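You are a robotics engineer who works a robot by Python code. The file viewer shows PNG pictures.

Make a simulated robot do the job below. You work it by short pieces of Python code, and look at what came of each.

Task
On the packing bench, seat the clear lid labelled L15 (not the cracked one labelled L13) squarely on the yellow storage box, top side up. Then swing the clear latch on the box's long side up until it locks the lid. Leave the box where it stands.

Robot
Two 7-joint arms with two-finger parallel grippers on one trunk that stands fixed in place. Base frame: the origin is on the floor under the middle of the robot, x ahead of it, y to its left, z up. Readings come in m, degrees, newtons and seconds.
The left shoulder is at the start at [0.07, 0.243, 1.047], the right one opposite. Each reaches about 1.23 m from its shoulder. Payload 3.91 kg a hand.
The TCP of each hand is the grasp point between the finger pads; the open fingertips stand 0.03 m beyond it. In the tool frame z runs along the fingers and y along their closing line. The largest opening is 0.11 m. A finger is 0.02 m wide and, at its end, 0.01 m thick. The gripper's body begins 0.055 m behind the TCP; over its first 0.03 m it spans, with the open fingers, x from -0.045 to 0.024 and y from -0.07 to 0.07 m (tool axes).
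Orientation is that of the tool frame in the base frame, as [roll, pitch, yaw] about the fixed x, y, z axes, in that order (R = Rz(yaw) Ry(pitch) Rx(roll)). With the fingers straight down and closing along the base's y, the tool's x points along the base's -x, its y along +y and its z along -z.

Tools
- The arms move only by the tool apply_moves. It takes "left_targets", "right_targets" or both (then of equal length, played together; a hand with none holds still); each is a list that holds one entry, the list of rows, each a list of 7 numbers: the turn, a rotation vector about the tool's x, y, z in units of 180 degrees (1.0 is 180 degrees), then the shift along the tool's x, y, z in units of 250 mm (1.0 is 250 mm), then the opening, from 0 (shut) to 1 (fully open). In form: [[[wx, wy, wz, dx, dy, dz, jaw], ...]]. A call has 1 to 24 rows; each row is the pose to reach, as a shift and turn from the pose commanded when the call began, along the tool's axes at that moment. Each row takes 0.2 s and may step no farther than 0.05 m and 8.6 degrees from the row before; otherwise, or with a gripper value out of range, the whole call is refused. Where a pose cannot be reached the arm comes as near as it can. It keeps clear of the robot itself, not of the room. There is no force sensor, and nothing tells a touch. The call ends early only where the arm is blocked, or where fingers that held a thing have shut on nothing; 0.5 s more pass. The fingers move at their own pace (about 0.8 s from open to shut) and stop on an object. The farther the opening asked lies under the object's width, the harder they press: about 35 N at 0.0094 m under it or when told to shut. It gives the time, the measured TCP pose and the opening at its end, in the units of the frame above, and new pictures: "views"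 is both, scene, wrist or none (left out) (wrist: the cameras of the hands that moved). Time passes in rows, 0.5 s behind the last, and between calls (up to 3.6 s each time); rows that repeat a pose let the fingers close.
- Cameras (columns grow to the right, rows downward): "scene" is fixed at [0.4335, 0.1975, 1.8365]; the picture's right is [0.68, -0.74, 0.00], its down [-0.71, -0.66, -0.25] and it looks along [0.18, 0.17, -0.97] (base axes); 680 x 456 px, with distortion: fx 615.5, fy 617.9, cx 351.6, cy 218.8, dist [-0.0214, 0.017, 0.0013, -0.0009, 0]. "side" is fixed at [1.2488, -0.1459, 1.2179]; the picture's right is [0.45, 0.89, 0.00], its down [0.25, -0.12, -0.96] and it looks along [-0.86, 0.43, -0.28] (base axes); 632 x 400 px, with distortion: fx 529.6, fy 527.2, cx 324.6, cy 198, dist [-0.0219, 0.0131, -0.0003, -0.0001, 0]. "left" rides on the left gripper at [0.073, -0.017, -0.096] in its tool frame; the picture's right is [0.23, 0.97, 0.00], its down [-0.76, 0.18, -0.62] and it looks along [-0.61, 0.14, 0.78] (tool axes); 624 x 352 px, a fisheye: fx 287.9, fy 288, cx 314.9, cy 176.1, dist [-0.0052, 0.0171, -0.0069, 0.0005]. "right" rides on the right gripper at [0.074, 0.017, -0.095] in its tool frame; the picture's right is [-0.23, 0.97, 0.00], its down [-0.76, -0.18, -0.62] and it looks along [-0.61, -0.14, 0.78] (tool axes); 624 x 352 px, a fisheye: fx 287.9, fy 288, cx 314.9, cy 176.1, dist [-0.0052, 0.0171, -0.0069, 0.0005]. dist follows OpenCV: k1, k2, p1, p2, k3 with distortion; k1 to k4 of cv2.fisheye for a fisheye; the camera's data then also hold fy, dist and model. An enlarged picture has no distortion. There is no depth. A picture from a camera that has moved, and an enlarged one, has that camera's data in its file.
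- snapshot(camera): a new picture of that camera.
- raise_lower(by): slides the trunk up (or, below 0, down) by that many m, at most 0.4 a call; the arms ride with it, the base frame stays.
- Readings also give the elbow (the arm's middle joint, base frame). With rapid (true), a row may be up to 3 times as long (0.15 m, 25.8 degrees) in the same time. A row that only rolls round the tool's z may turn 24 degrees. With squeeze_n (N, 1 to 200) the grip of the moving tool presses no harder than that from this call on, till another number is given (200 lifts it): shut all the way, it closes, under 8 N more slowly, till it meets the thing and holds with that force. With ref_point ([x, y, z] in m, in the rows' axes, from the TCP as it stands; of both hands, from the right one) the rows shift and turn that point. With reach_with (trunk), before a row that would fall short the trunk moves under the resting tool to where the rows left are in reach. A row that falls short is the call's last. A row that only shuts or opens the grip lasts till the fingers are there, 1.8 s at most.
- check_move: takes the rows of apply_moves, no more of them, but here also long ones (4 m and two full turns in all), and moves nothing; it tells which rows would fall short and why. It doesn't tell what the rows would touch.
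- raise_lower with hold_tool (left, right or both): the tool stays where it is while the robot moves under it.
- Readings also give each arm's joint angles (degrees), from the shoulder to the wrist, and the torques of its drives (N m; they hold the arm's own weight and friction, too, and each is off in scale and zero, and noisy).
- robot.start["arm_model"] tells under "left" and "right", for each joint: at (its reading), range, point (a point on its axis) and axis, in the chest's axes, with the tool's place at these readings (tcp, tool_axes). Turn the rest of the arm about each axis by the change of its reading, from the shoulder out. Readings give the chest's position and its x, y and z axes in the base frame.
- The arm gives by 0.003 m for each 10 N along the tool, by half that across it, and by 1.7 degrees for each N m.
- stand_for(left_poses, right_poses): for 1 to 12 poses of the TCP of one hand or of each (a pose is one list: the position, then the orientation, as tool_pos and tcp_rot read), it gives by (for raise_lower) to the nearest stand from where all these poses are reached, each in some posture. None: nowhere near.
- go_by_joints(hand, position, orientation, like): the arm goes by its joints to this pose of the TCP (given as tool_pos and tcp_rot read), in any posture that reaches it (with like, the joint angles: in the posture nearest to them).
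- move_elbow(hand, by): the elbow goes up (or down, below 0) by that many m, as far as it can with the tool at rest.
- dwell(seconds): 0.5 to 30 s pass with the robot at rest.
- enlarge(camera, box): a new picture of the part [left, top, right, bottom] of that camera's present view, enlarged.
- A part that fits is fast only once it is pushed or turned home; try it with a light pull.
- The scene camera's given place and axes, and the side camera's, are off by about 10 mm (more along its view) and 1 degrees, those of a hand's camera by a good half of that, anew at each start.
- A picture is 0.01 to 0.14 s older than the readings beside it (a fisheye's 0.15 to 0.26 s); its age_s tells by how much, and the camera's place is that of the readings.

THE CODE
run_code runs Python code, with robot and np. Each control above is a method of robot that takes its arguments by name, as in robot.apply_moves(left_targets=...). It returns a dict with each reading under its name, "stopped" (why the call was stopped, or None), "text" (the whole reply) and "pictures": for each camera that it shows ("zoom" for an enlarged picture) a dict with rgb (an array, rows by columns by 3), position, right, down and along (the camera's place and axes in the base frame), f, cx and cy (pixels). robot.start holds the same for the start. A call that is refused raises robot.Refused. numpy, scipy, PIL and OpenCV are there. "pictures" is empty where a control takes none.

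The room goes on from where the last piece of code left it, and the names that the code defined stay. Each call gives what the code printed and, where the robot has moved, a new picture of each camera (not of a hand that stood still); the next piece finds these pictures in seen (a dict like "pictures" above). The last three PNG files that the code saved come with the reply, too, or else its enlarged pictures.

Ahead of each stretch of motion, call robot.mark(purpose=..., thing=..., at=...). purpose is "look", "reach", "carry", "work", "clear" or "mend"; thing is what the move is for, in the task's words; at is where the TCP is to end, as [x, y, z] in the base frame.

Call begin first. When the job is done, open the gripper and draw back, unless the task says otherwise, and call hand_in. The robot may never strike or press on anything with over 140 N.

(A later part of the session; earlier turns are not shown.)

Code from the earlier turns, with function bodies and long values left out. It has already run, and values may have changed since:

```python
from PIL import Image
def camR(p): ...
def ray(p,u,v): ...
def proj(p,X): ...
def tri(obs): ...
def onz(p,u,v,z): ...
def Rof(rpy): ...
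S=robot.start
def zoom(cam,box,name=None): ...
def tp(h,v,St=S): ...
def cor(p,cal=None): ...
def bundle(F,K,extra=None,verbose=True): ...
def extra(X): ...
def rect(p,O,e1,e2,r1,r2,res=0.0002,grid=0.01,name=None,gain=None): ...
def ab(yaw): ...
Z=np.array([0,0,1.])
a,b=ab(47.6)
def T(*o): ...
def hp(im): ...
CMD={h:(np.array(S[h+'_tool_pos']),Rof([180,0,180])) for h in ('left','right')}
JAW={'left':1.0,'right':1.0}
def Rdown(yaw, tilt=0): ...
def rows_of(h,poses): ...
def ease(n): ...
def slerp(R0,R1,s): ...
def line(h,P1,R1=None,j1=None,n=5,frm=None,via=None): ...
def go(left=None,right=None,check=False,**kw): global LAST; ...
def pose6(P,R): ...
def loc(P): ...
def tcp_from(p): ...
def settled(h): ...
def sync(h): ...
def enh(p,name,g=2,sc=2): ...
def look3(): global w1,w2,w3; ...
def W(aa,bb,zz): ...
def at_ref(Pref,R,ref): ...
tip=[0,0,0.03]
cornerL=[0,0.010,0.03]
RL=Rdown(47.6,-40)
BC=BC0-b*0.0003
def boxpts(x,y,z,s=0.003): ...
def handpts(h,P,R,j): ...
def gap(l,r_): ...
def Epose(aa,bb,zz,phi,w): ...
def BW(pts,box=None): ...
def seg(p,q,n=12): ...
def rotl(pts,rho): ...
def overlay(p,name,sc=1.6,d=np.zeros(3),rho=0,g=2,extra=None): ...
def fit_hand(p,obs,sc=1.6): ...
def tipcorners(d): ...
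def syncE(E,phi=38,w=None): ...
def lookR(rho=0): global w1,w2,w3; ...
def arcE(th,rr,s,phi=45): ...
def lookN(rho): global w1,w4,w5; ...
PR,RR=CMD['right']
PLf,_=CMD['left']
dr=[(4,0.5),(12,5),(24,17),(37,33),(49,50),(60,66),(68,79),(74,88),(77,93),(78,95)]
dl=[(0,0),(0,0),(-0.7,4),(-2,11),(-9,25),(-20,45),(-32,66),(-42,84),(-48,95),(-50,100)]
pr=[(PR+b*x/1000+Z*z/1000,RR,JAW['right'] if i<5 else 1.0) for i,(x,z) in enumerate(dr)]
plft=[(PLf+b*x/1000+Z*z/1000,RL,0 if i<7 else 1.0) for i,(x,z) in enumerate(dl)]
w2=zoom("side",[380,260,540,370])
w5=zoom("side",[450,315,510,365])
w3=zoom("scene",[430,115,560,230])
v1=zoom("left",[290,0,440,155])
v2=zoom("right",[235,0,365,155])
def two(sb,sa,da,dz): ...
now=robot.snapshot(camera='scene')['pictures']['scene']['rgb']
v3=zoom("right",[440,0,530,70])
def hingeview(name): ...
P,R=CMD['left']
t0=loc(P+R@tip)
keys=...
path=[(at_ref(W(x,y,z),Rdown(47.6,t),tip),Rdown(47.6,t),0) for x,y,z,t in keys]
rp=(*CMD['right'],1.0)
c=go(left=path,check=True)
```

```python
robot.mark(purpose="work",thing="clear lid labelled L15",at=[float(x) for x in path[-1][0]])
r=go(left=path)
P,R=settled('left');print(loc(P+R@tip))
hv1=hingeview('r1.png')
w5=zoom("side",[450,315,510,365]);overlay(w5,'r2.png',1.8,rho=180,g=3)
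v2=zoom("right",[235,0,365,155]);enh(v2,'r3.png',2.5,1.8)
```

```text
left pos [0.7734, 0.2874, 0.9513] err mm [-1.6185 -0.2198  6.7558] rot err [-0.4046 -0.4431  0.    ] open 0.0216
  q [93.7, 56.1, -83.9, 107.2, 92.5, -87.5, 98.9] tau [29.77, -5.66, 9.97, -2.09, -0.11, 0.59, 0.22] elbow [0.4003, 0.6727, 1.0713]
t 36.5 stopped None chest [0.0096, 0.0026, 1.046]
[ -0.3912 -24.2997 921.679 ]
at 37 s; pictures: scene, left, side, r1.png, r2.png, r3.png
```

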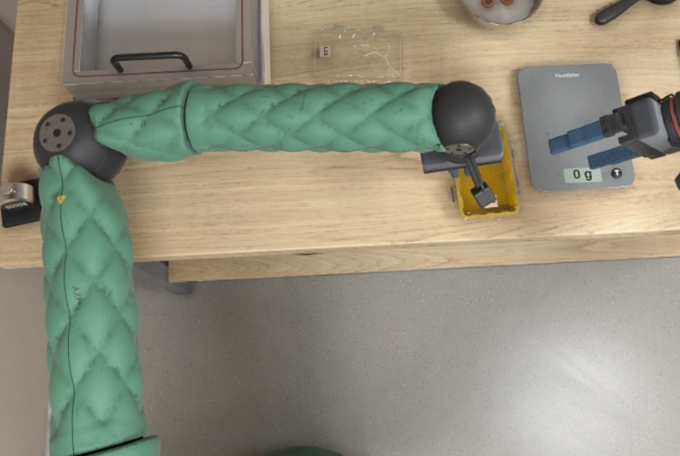

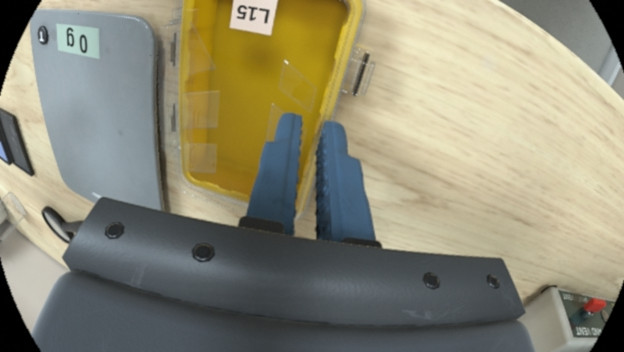

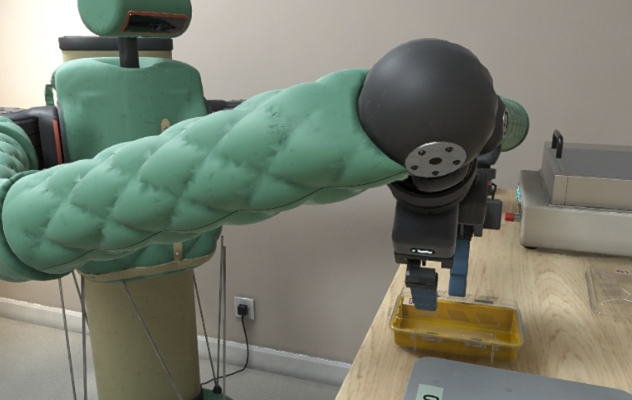

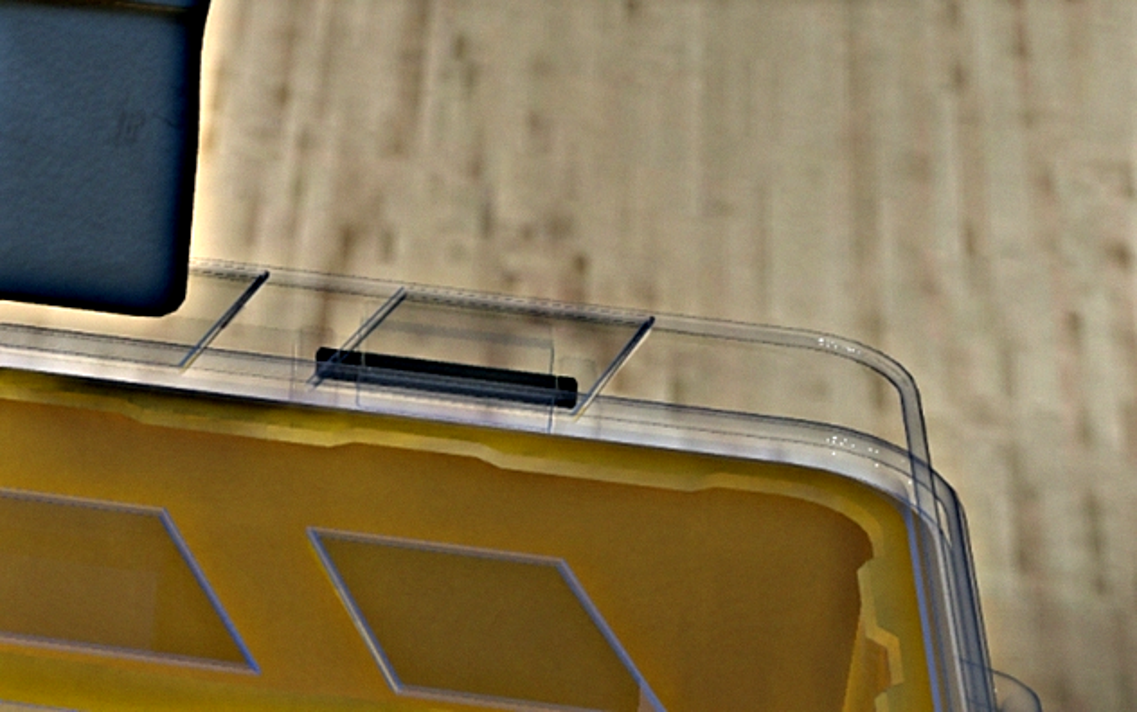

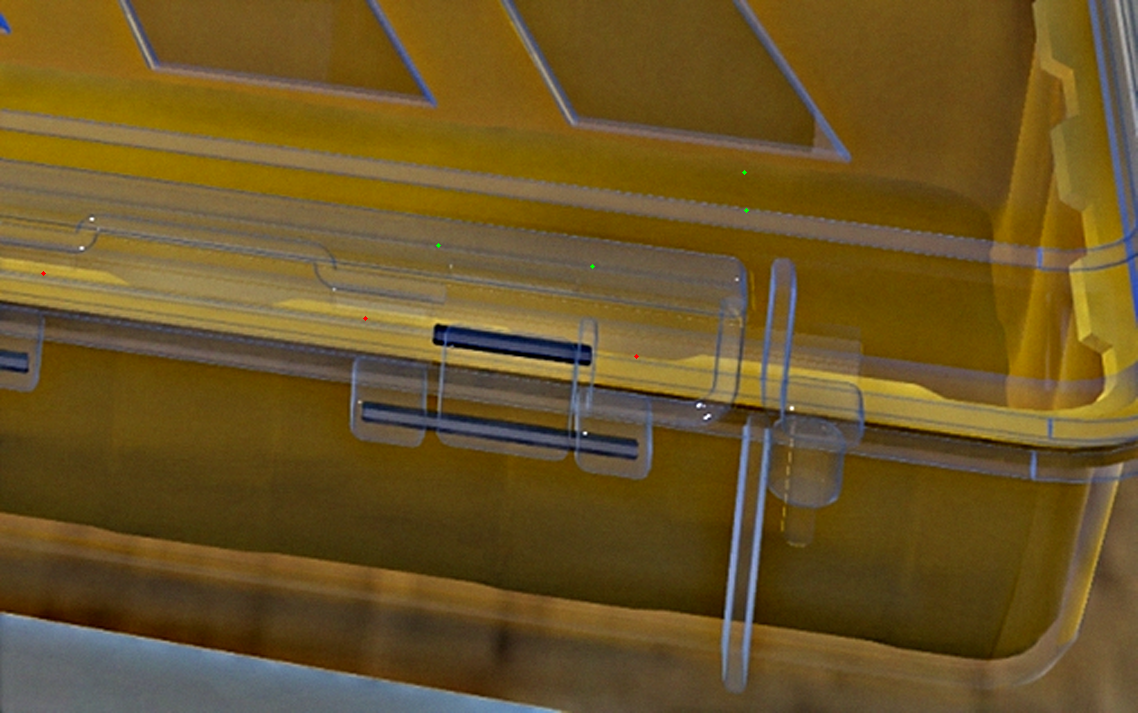

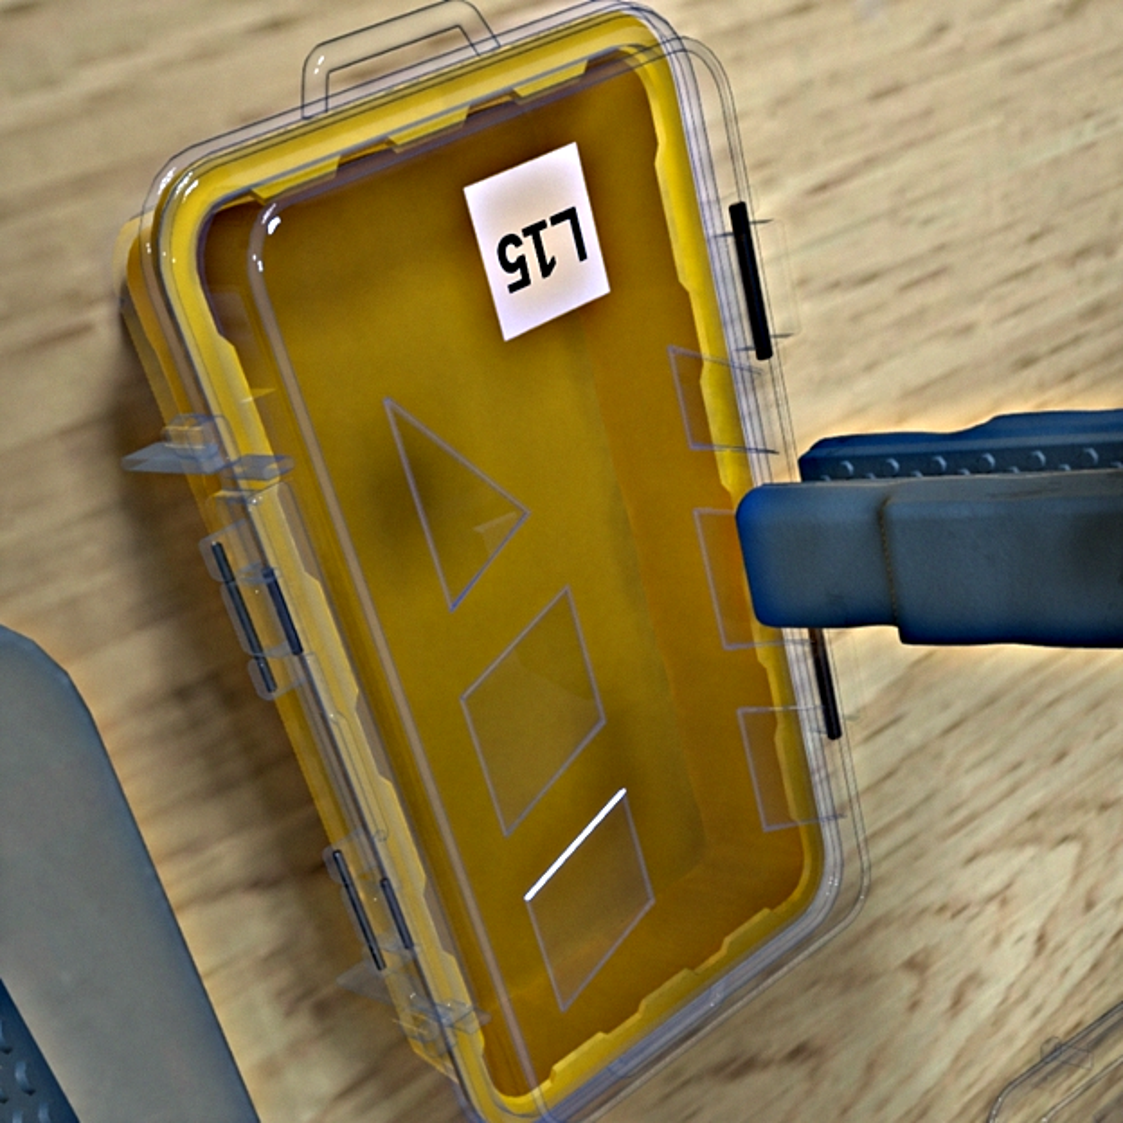

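```python
w3=zoom("scene",[430,115,560,230])
rect(w3,BC+Z*0.908,b,a,(-0.07,0.11),(-0.095,0.09),res=0.0002,name='r1.png',gain=2)
y5=zoom("left",[150,0,480,260]);enh(y5,'r2.png',2,1.6)
hv1=hingeview('r3.png')
```

```text
at 37 s; pictures: r1.png, r2.png, r3.png
```

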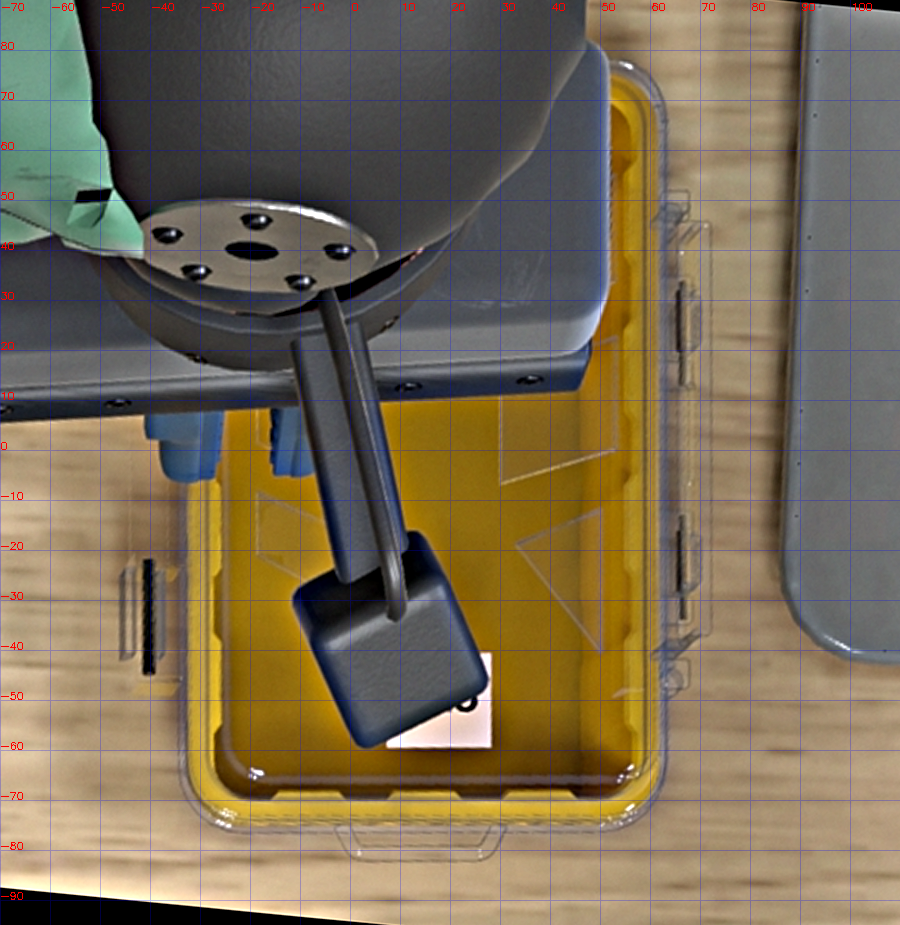

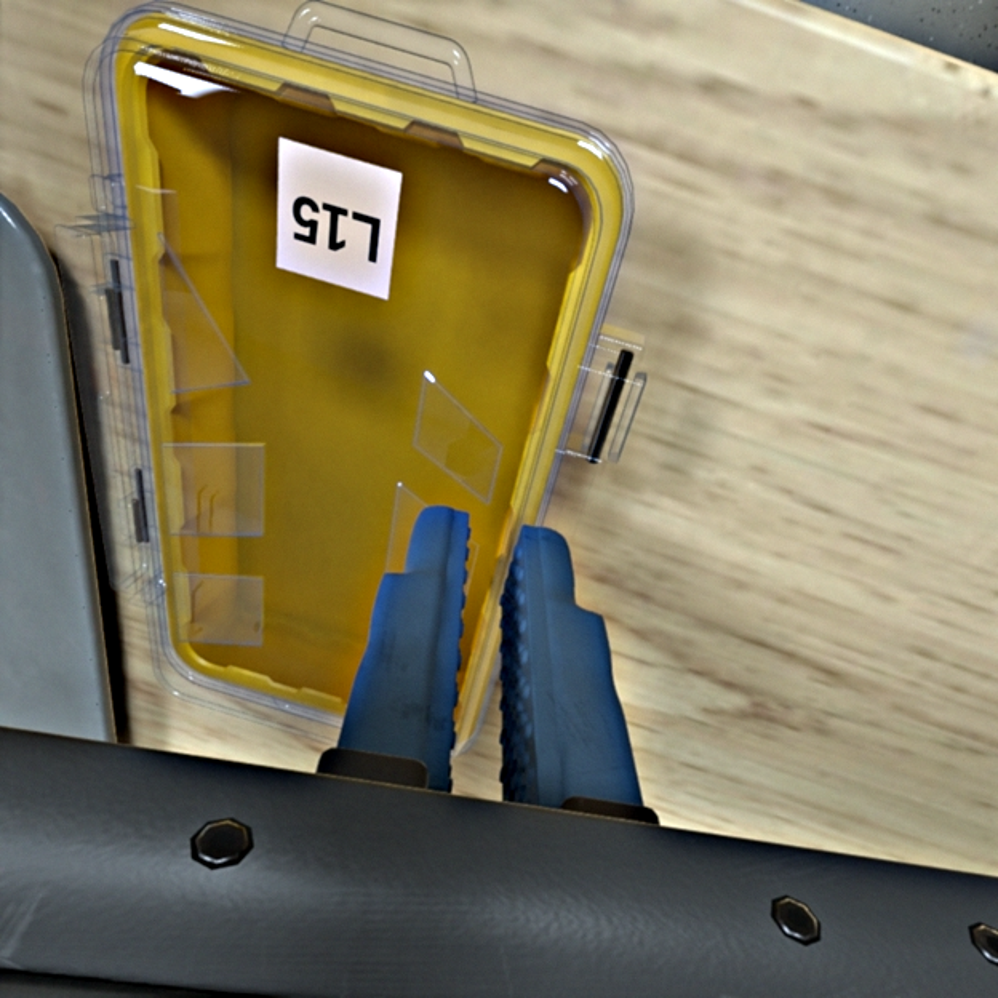

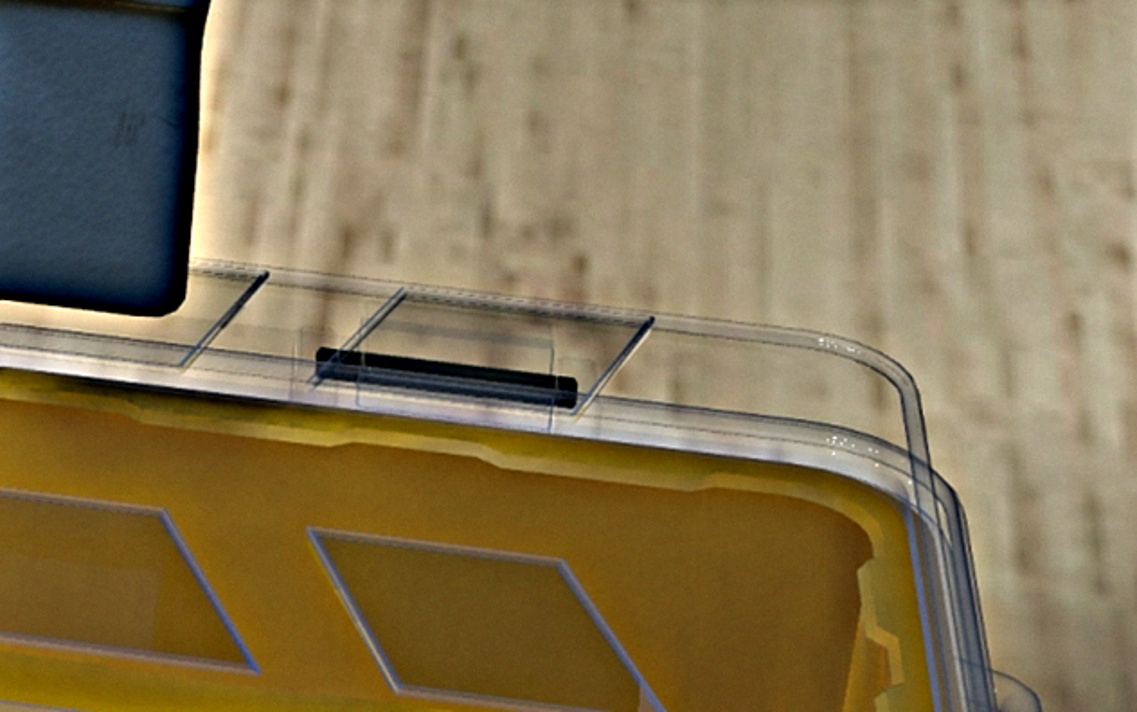

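```python
R10=Rdown(47.6,-10)
keys=[(0,-26,925),(0,-27,935),(0,-16,938),(0,2,938),(0,20,936),(0,30,932)]
path=[(at_ref(W(*k),R10,tip),R10,0) for k in keys]
print([round(gap(p,rp)) for p in path])
keys2=[(0,-26,925,-10),(0,-27,935,-11),(0,-16,939,-16),(0,2,940,-22),(0,19,939,-27),(0,28,936,-30)]
path=[(at_ref(W(x,y,z),Rdown(47.6,t),tip),Rdown(47.6,t),0) for x,y,z,t in keys2]
g_=[round(gap(p,rp)) for p in path];print(g_)
c=go(left=path,check=True)
if 'every row is in reach' in c['text'] and min(g_)>20:
    robot.mark(purpose="mend",thing="yellow storage box",at=[float(x) for x in at_ref(W(0,13,923),Rdown(47.6,-30),tip)])
    r=go(left=path)
    P,R=settled('left');print(loc(P+R@tip),loc(P+R@cornerL))
    w3=zoom("scene",[430,115,560,230])
    rect(w3,BC+Z*0.908,b,a,(-0.07,0.11),(-0.095,0.09),res=0.0002,name='r1.png',gain=2)
    hv2=hingeview('r2.png')
```

```text
[52, 51, 40, 22, 5, 1]
[52, 53, 52, 46, 41, 40]
every row is in reach
left pos [0.8053, 0.2598, 0.9623] err mm [-0.4452  0.2375  0.3192] rot err [-0.1475  0.1351 -0.2   ] open 0.0
  q [89.4, 58.0, -79.8, 109.3, 87.7, -69.3, 99.5] tau [39.76, -1.97, 20.91, -1.01, -0.14, 0.81, 0.16] elbow [0.3866, 0.6816, 1.0536]
t 38.8 stopped None chest [0.0115, 0.0051, 1.051]
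[ -1.6085  27.7535 935.4526] [ -1.6183  19.0921 930.4546]
at 39 s; pictures: scene, left, side, r1.png, r2.png
```

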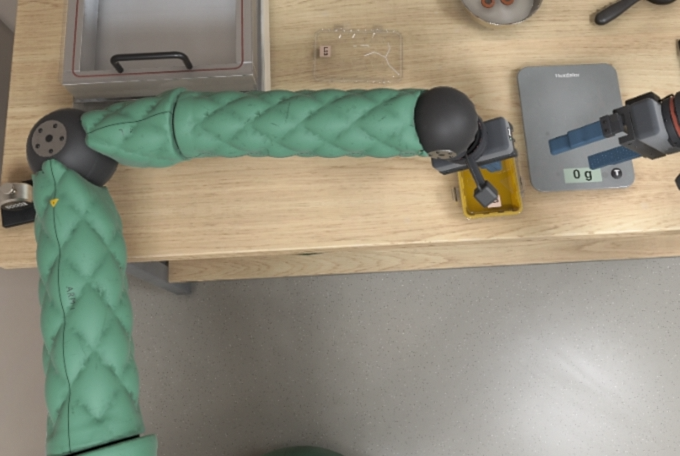

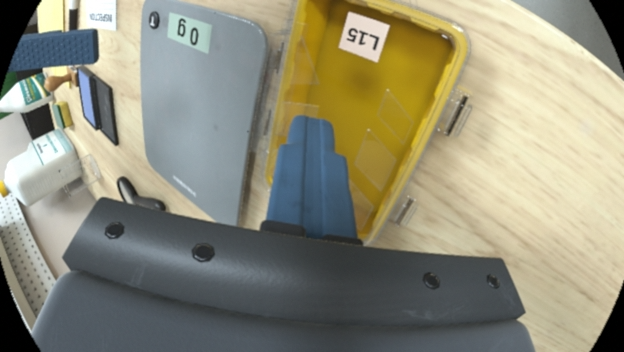

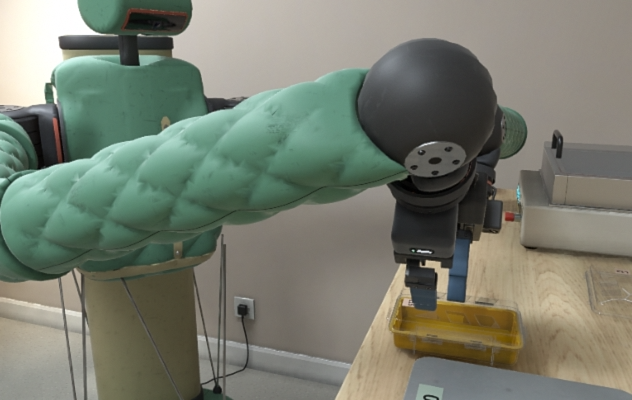

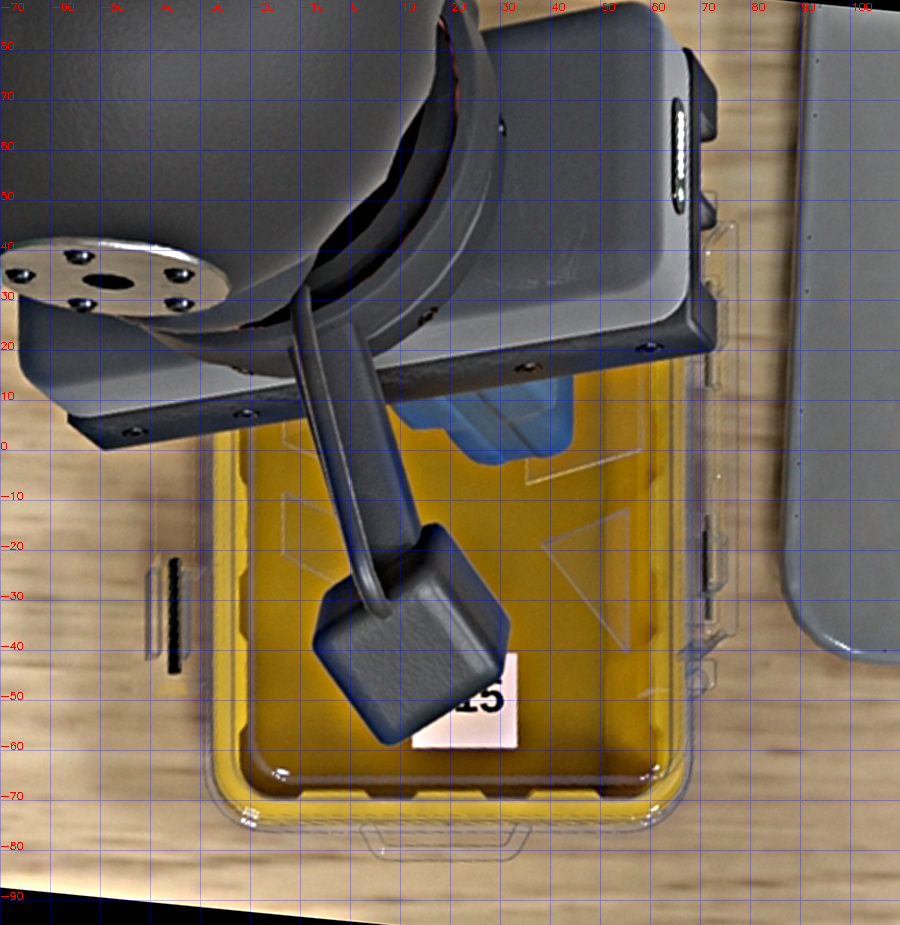

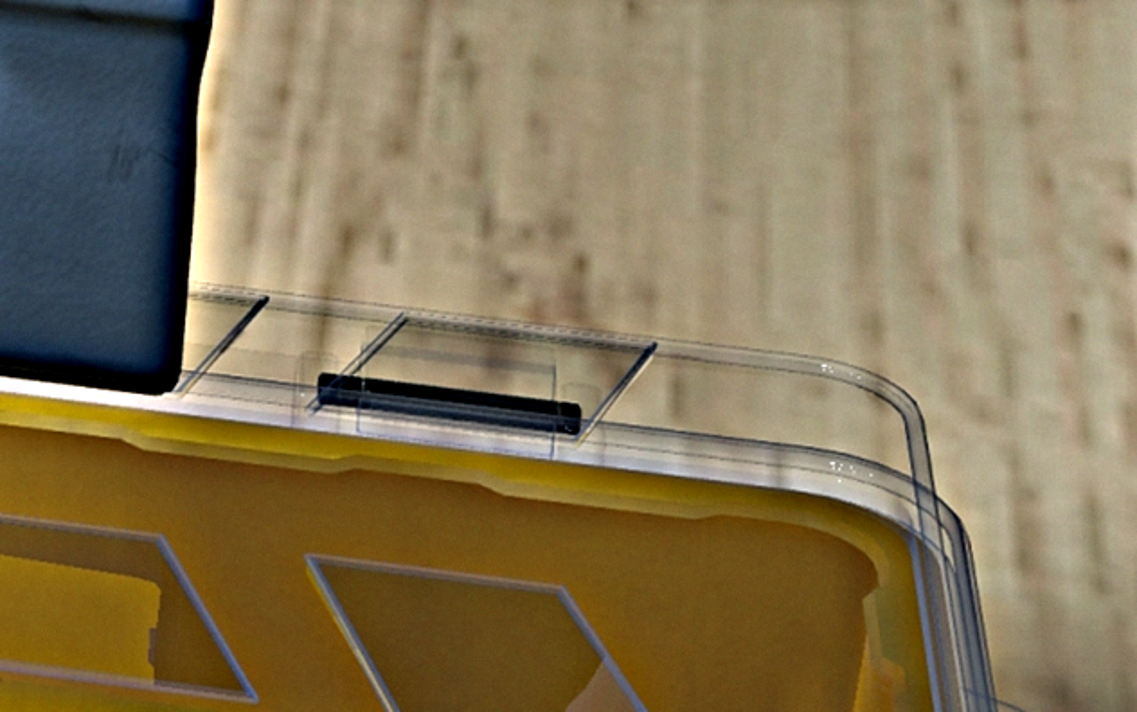

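```python
R30=Rdown(47.6,-30)
keys=[(1,23,926),(1,24,921),(1,24,918.5),(1,20,918.5),(1,14.5,918.5),(1,8.5,918.5),(1,3.2,918.5)]
path=[(at_ref(W(*k),R30,cornerL),R30,0) for k in keys]
print([round(gap(p,rp)) for p in path])
r=go(left=path)
P,R=settled('left');print(loc(P+R@cornerL))
w3=zoom("scene",[430,115,560,230])
rect(w3,BC+Z*0.908,b,a,(-0.07,0.11),(-0.095,0.09),res=0.0002,name='r1.png',gain=2)
w5=zoom("side",[450,315,510,365]);overlay(w5,'r2.png',1.8,rho=180,g=3)
```

```text
[39, 41, 42, 46, 50, 55, 60]
left pos [0.7954, 0.2704, 0.9524] err mm [ 0.899  -0.784   2.9192] rot err [-0.2025 -0.2214 -0.1   ] open 0.0
  q [88.2, 59.8, -79.5, 110.7, 87.2, -68.4, 99.0] tau [32.68, -1.26, 14.27, -1.24, 0.33, -0.71, 0.09] elbow [0.3713, 0.6918, 1.05]
t 40.6 stopped None chest [0.01, 0.0038, 1.0504]
[  1.2753   3.0238 921.7727]
at 41 s; pictures: scene, left, side, r1.png, r2.png
```

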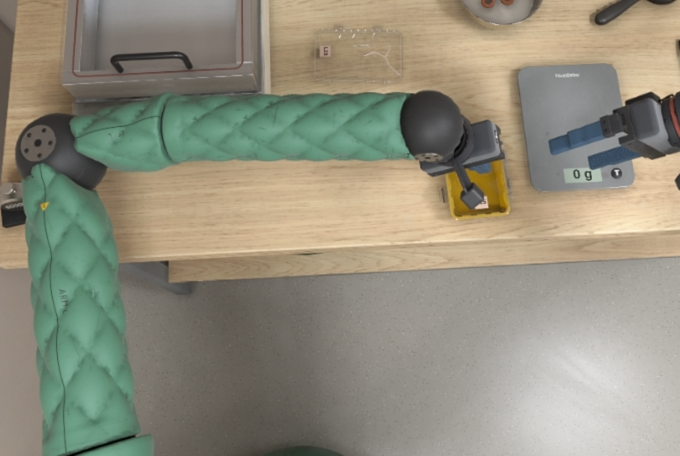

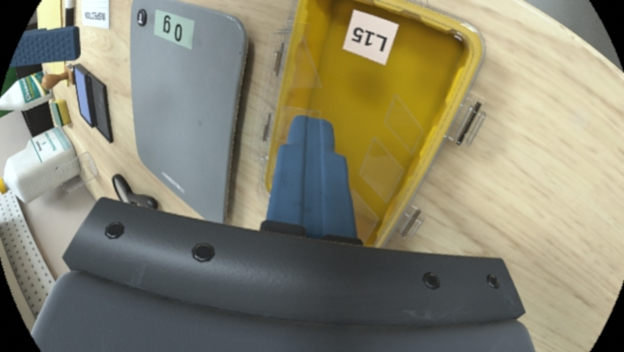

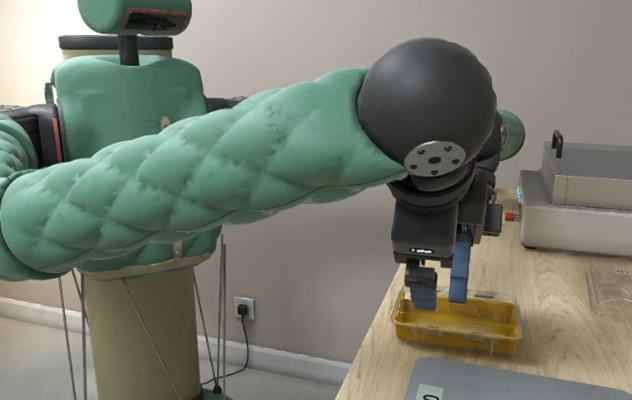

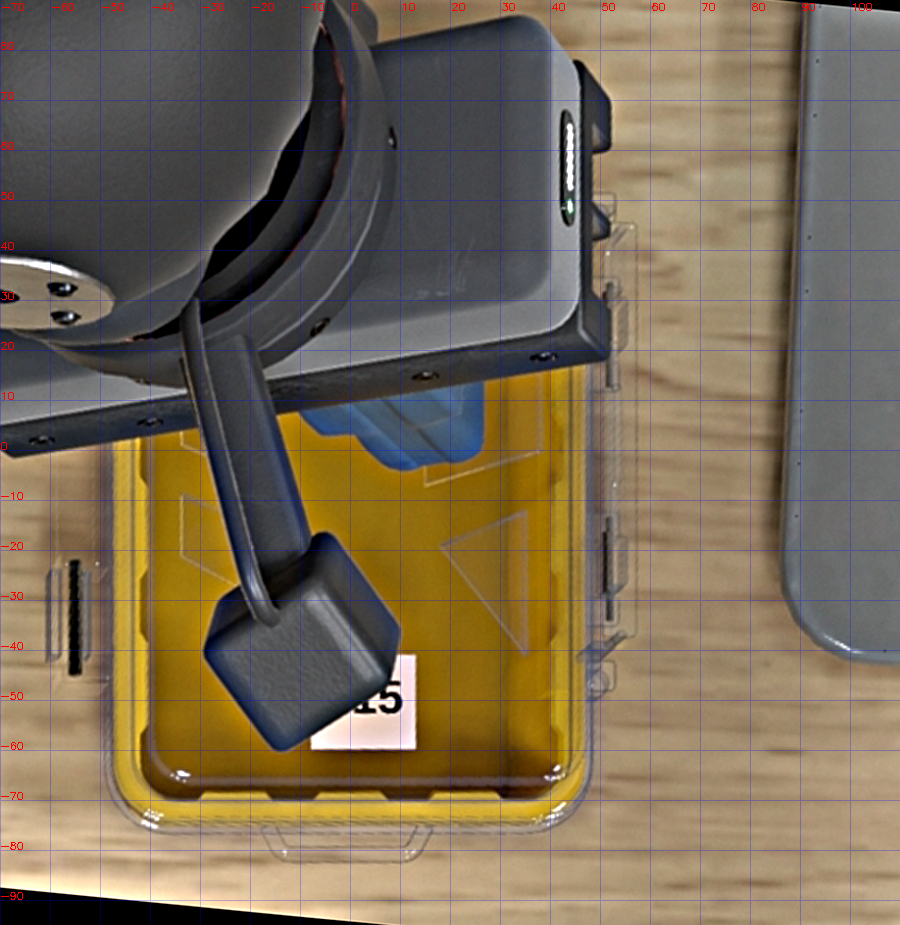

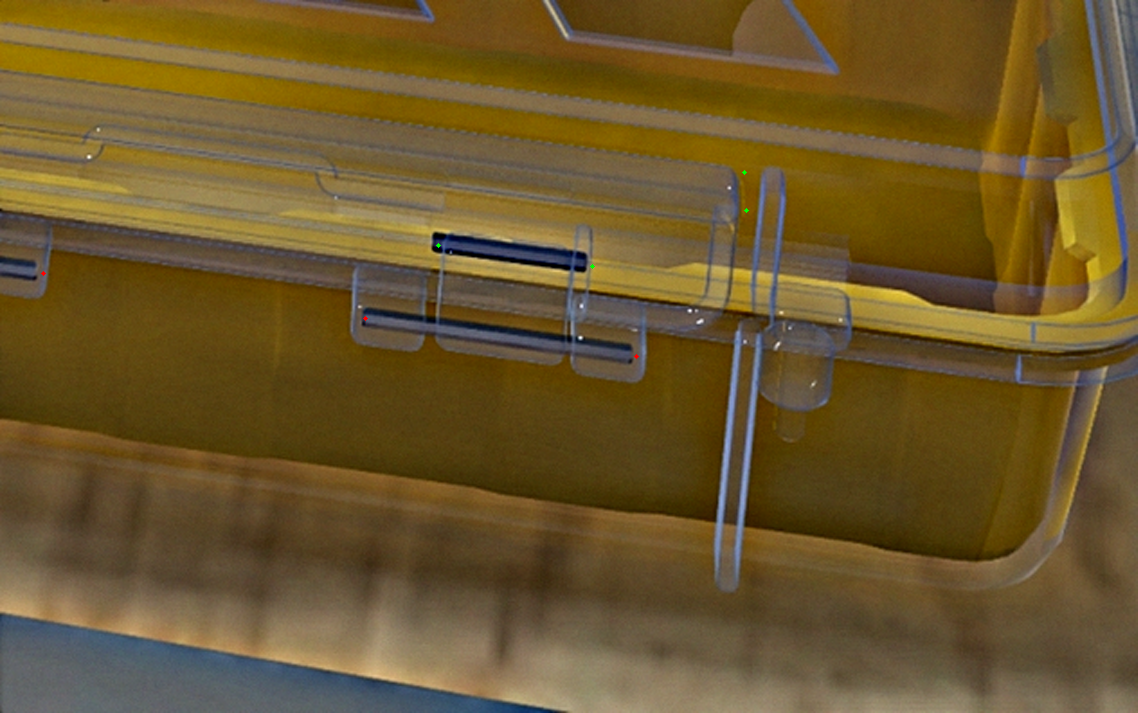

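```python
PLf,_=CMD['left']
dl=[(0,4),(-1,11),(-10,25),(-25,45),(-41,66),(-55,84),(-64,95),(-68,100)]
plft=[(PLf+b*x/1000+Z*z/1000,R30,0 if i<5 else 1.0) for i,(x,z) in enumerate(dl)]
g_=[round(gap(p,rp)) for p in plft];print(g_)
if min(g_)>20:
    robot.mark(purpose="clear",thing="yellow storage box",at=[float(x) for x in plft[-1][0]])
    r=go(left=plft,squeeze_n=200)
w2=zoom("side",[380,260,540,370])
rect(w2,BC+b*0.0485,a,Z,(-0.09,0.09),(0.87,0.98),res=0.00015,grid=0.005,name='r1.png',gain=2)
v2=zoom("right",[235,0,365,155]);enh(v2,'r2.png',2.5,1.8)
w3=zoom("scene",[430,115,560,230])
rect(w3,BC+Z*0.908,b,a,(-0.07,0.11),(-0.095,0.09),res=0.0002,name='r3.png',gain=2)
```

```text
[58, 55, 56, 65, 81, 59, 65, 67]
left pos [0.744, 0.3158, 1.0485] err mm [-0.286  -1.2366 -0.9808] rot err [-0.3499 -0.087   0.1005] open 0.1099
  q [95.0, 65.4, -76.2, 113.9, 95.2, -75.6, 97.6] tau [35.57, -5.95, 19.12, -3.04, 0.02, 0.71, 0.13] elbow [0.3272, 0.7193, 1.0795]
t 42.6 stopped None chest [0.0118, 0.0046, 1.0472]
at 43 s; pictures: scene, left, side, r1.png, r2.png, r3.png
```

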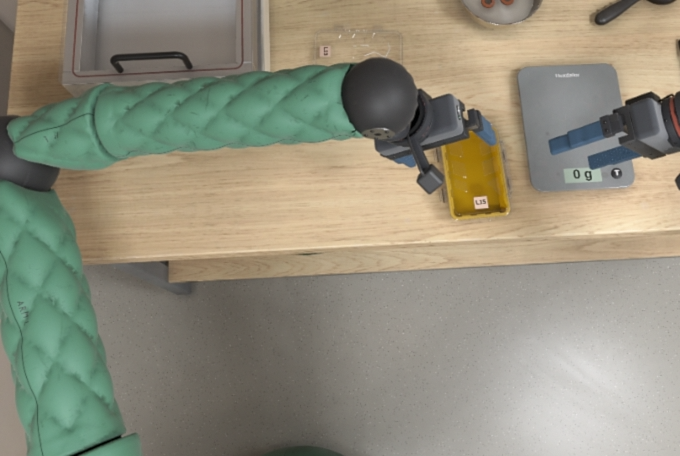

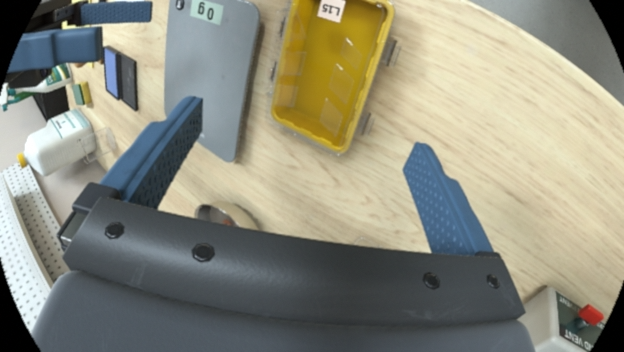

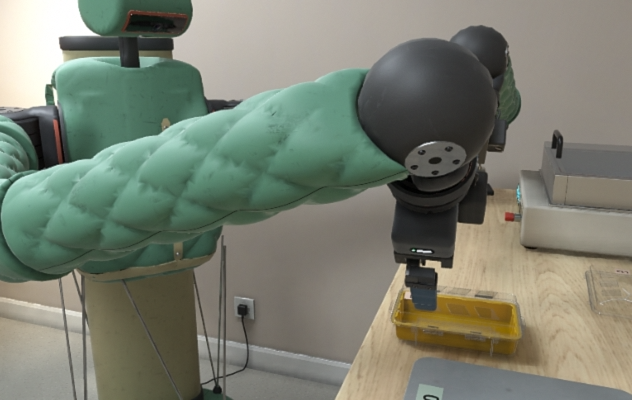

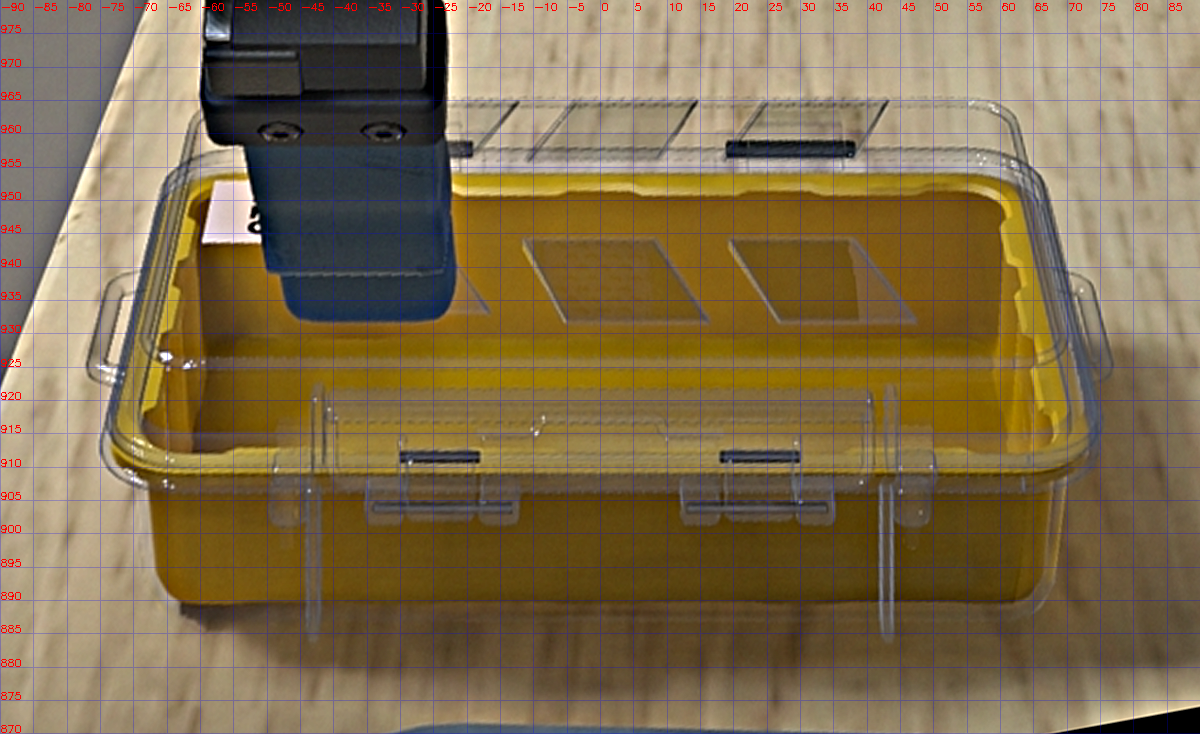

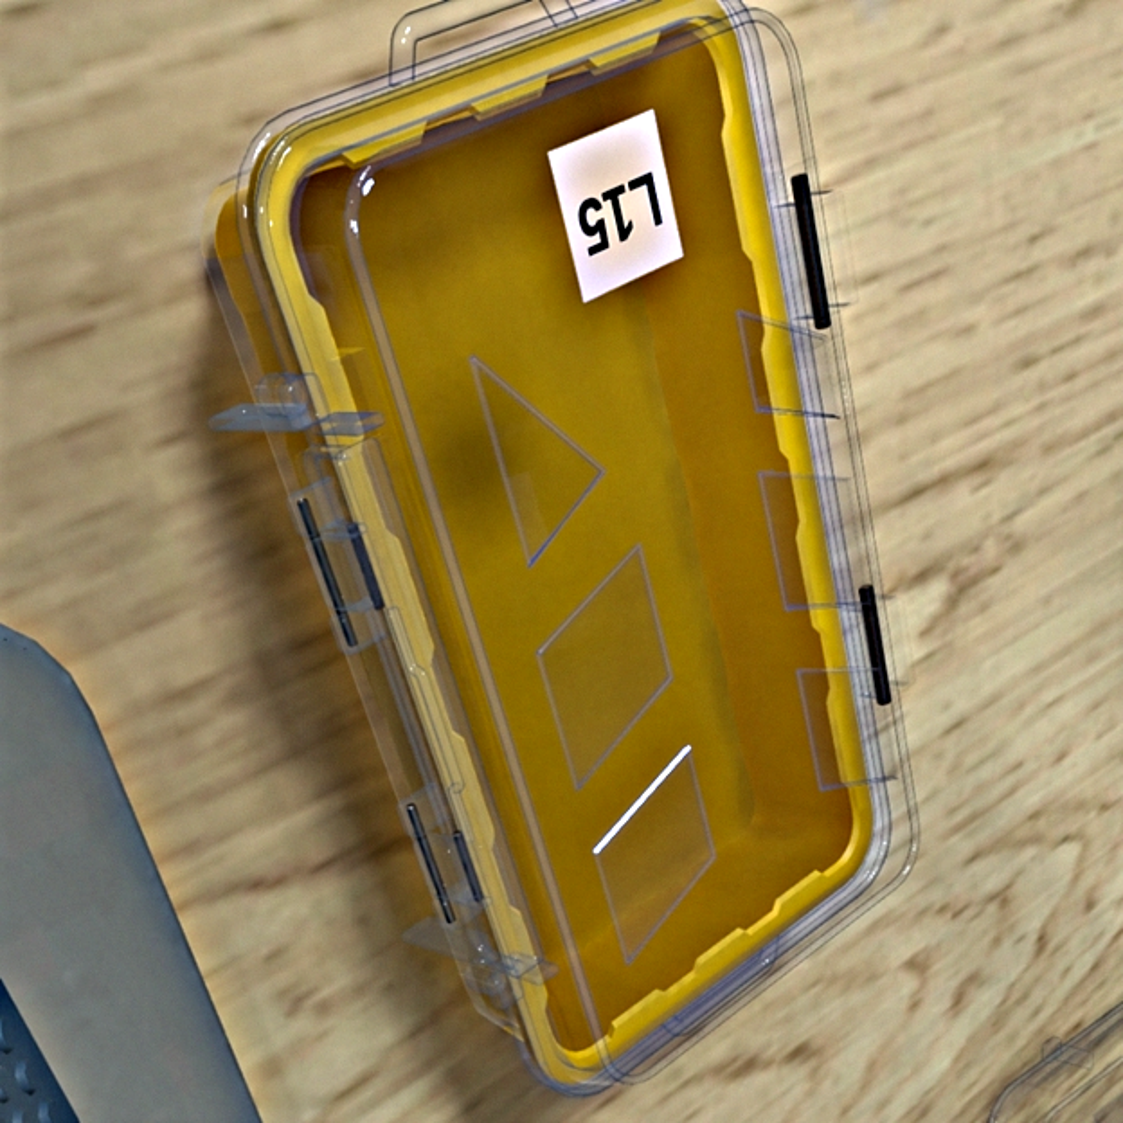

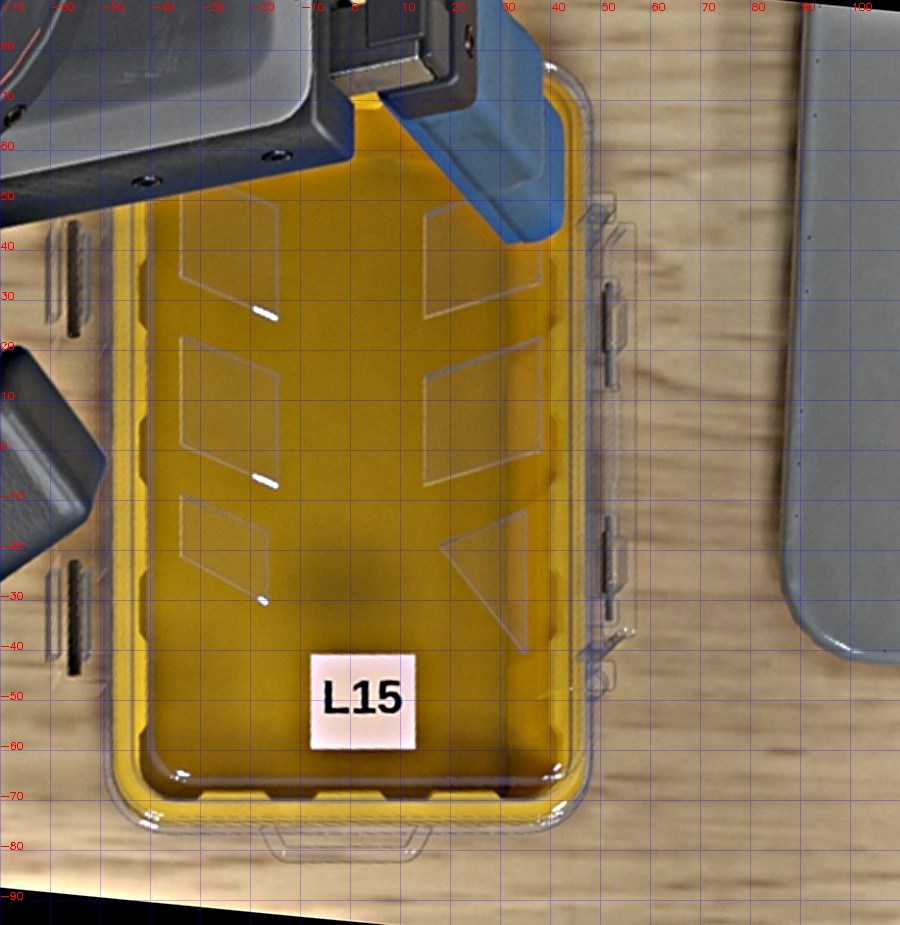

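Request:
hand_in()

```text
Handed in.
```

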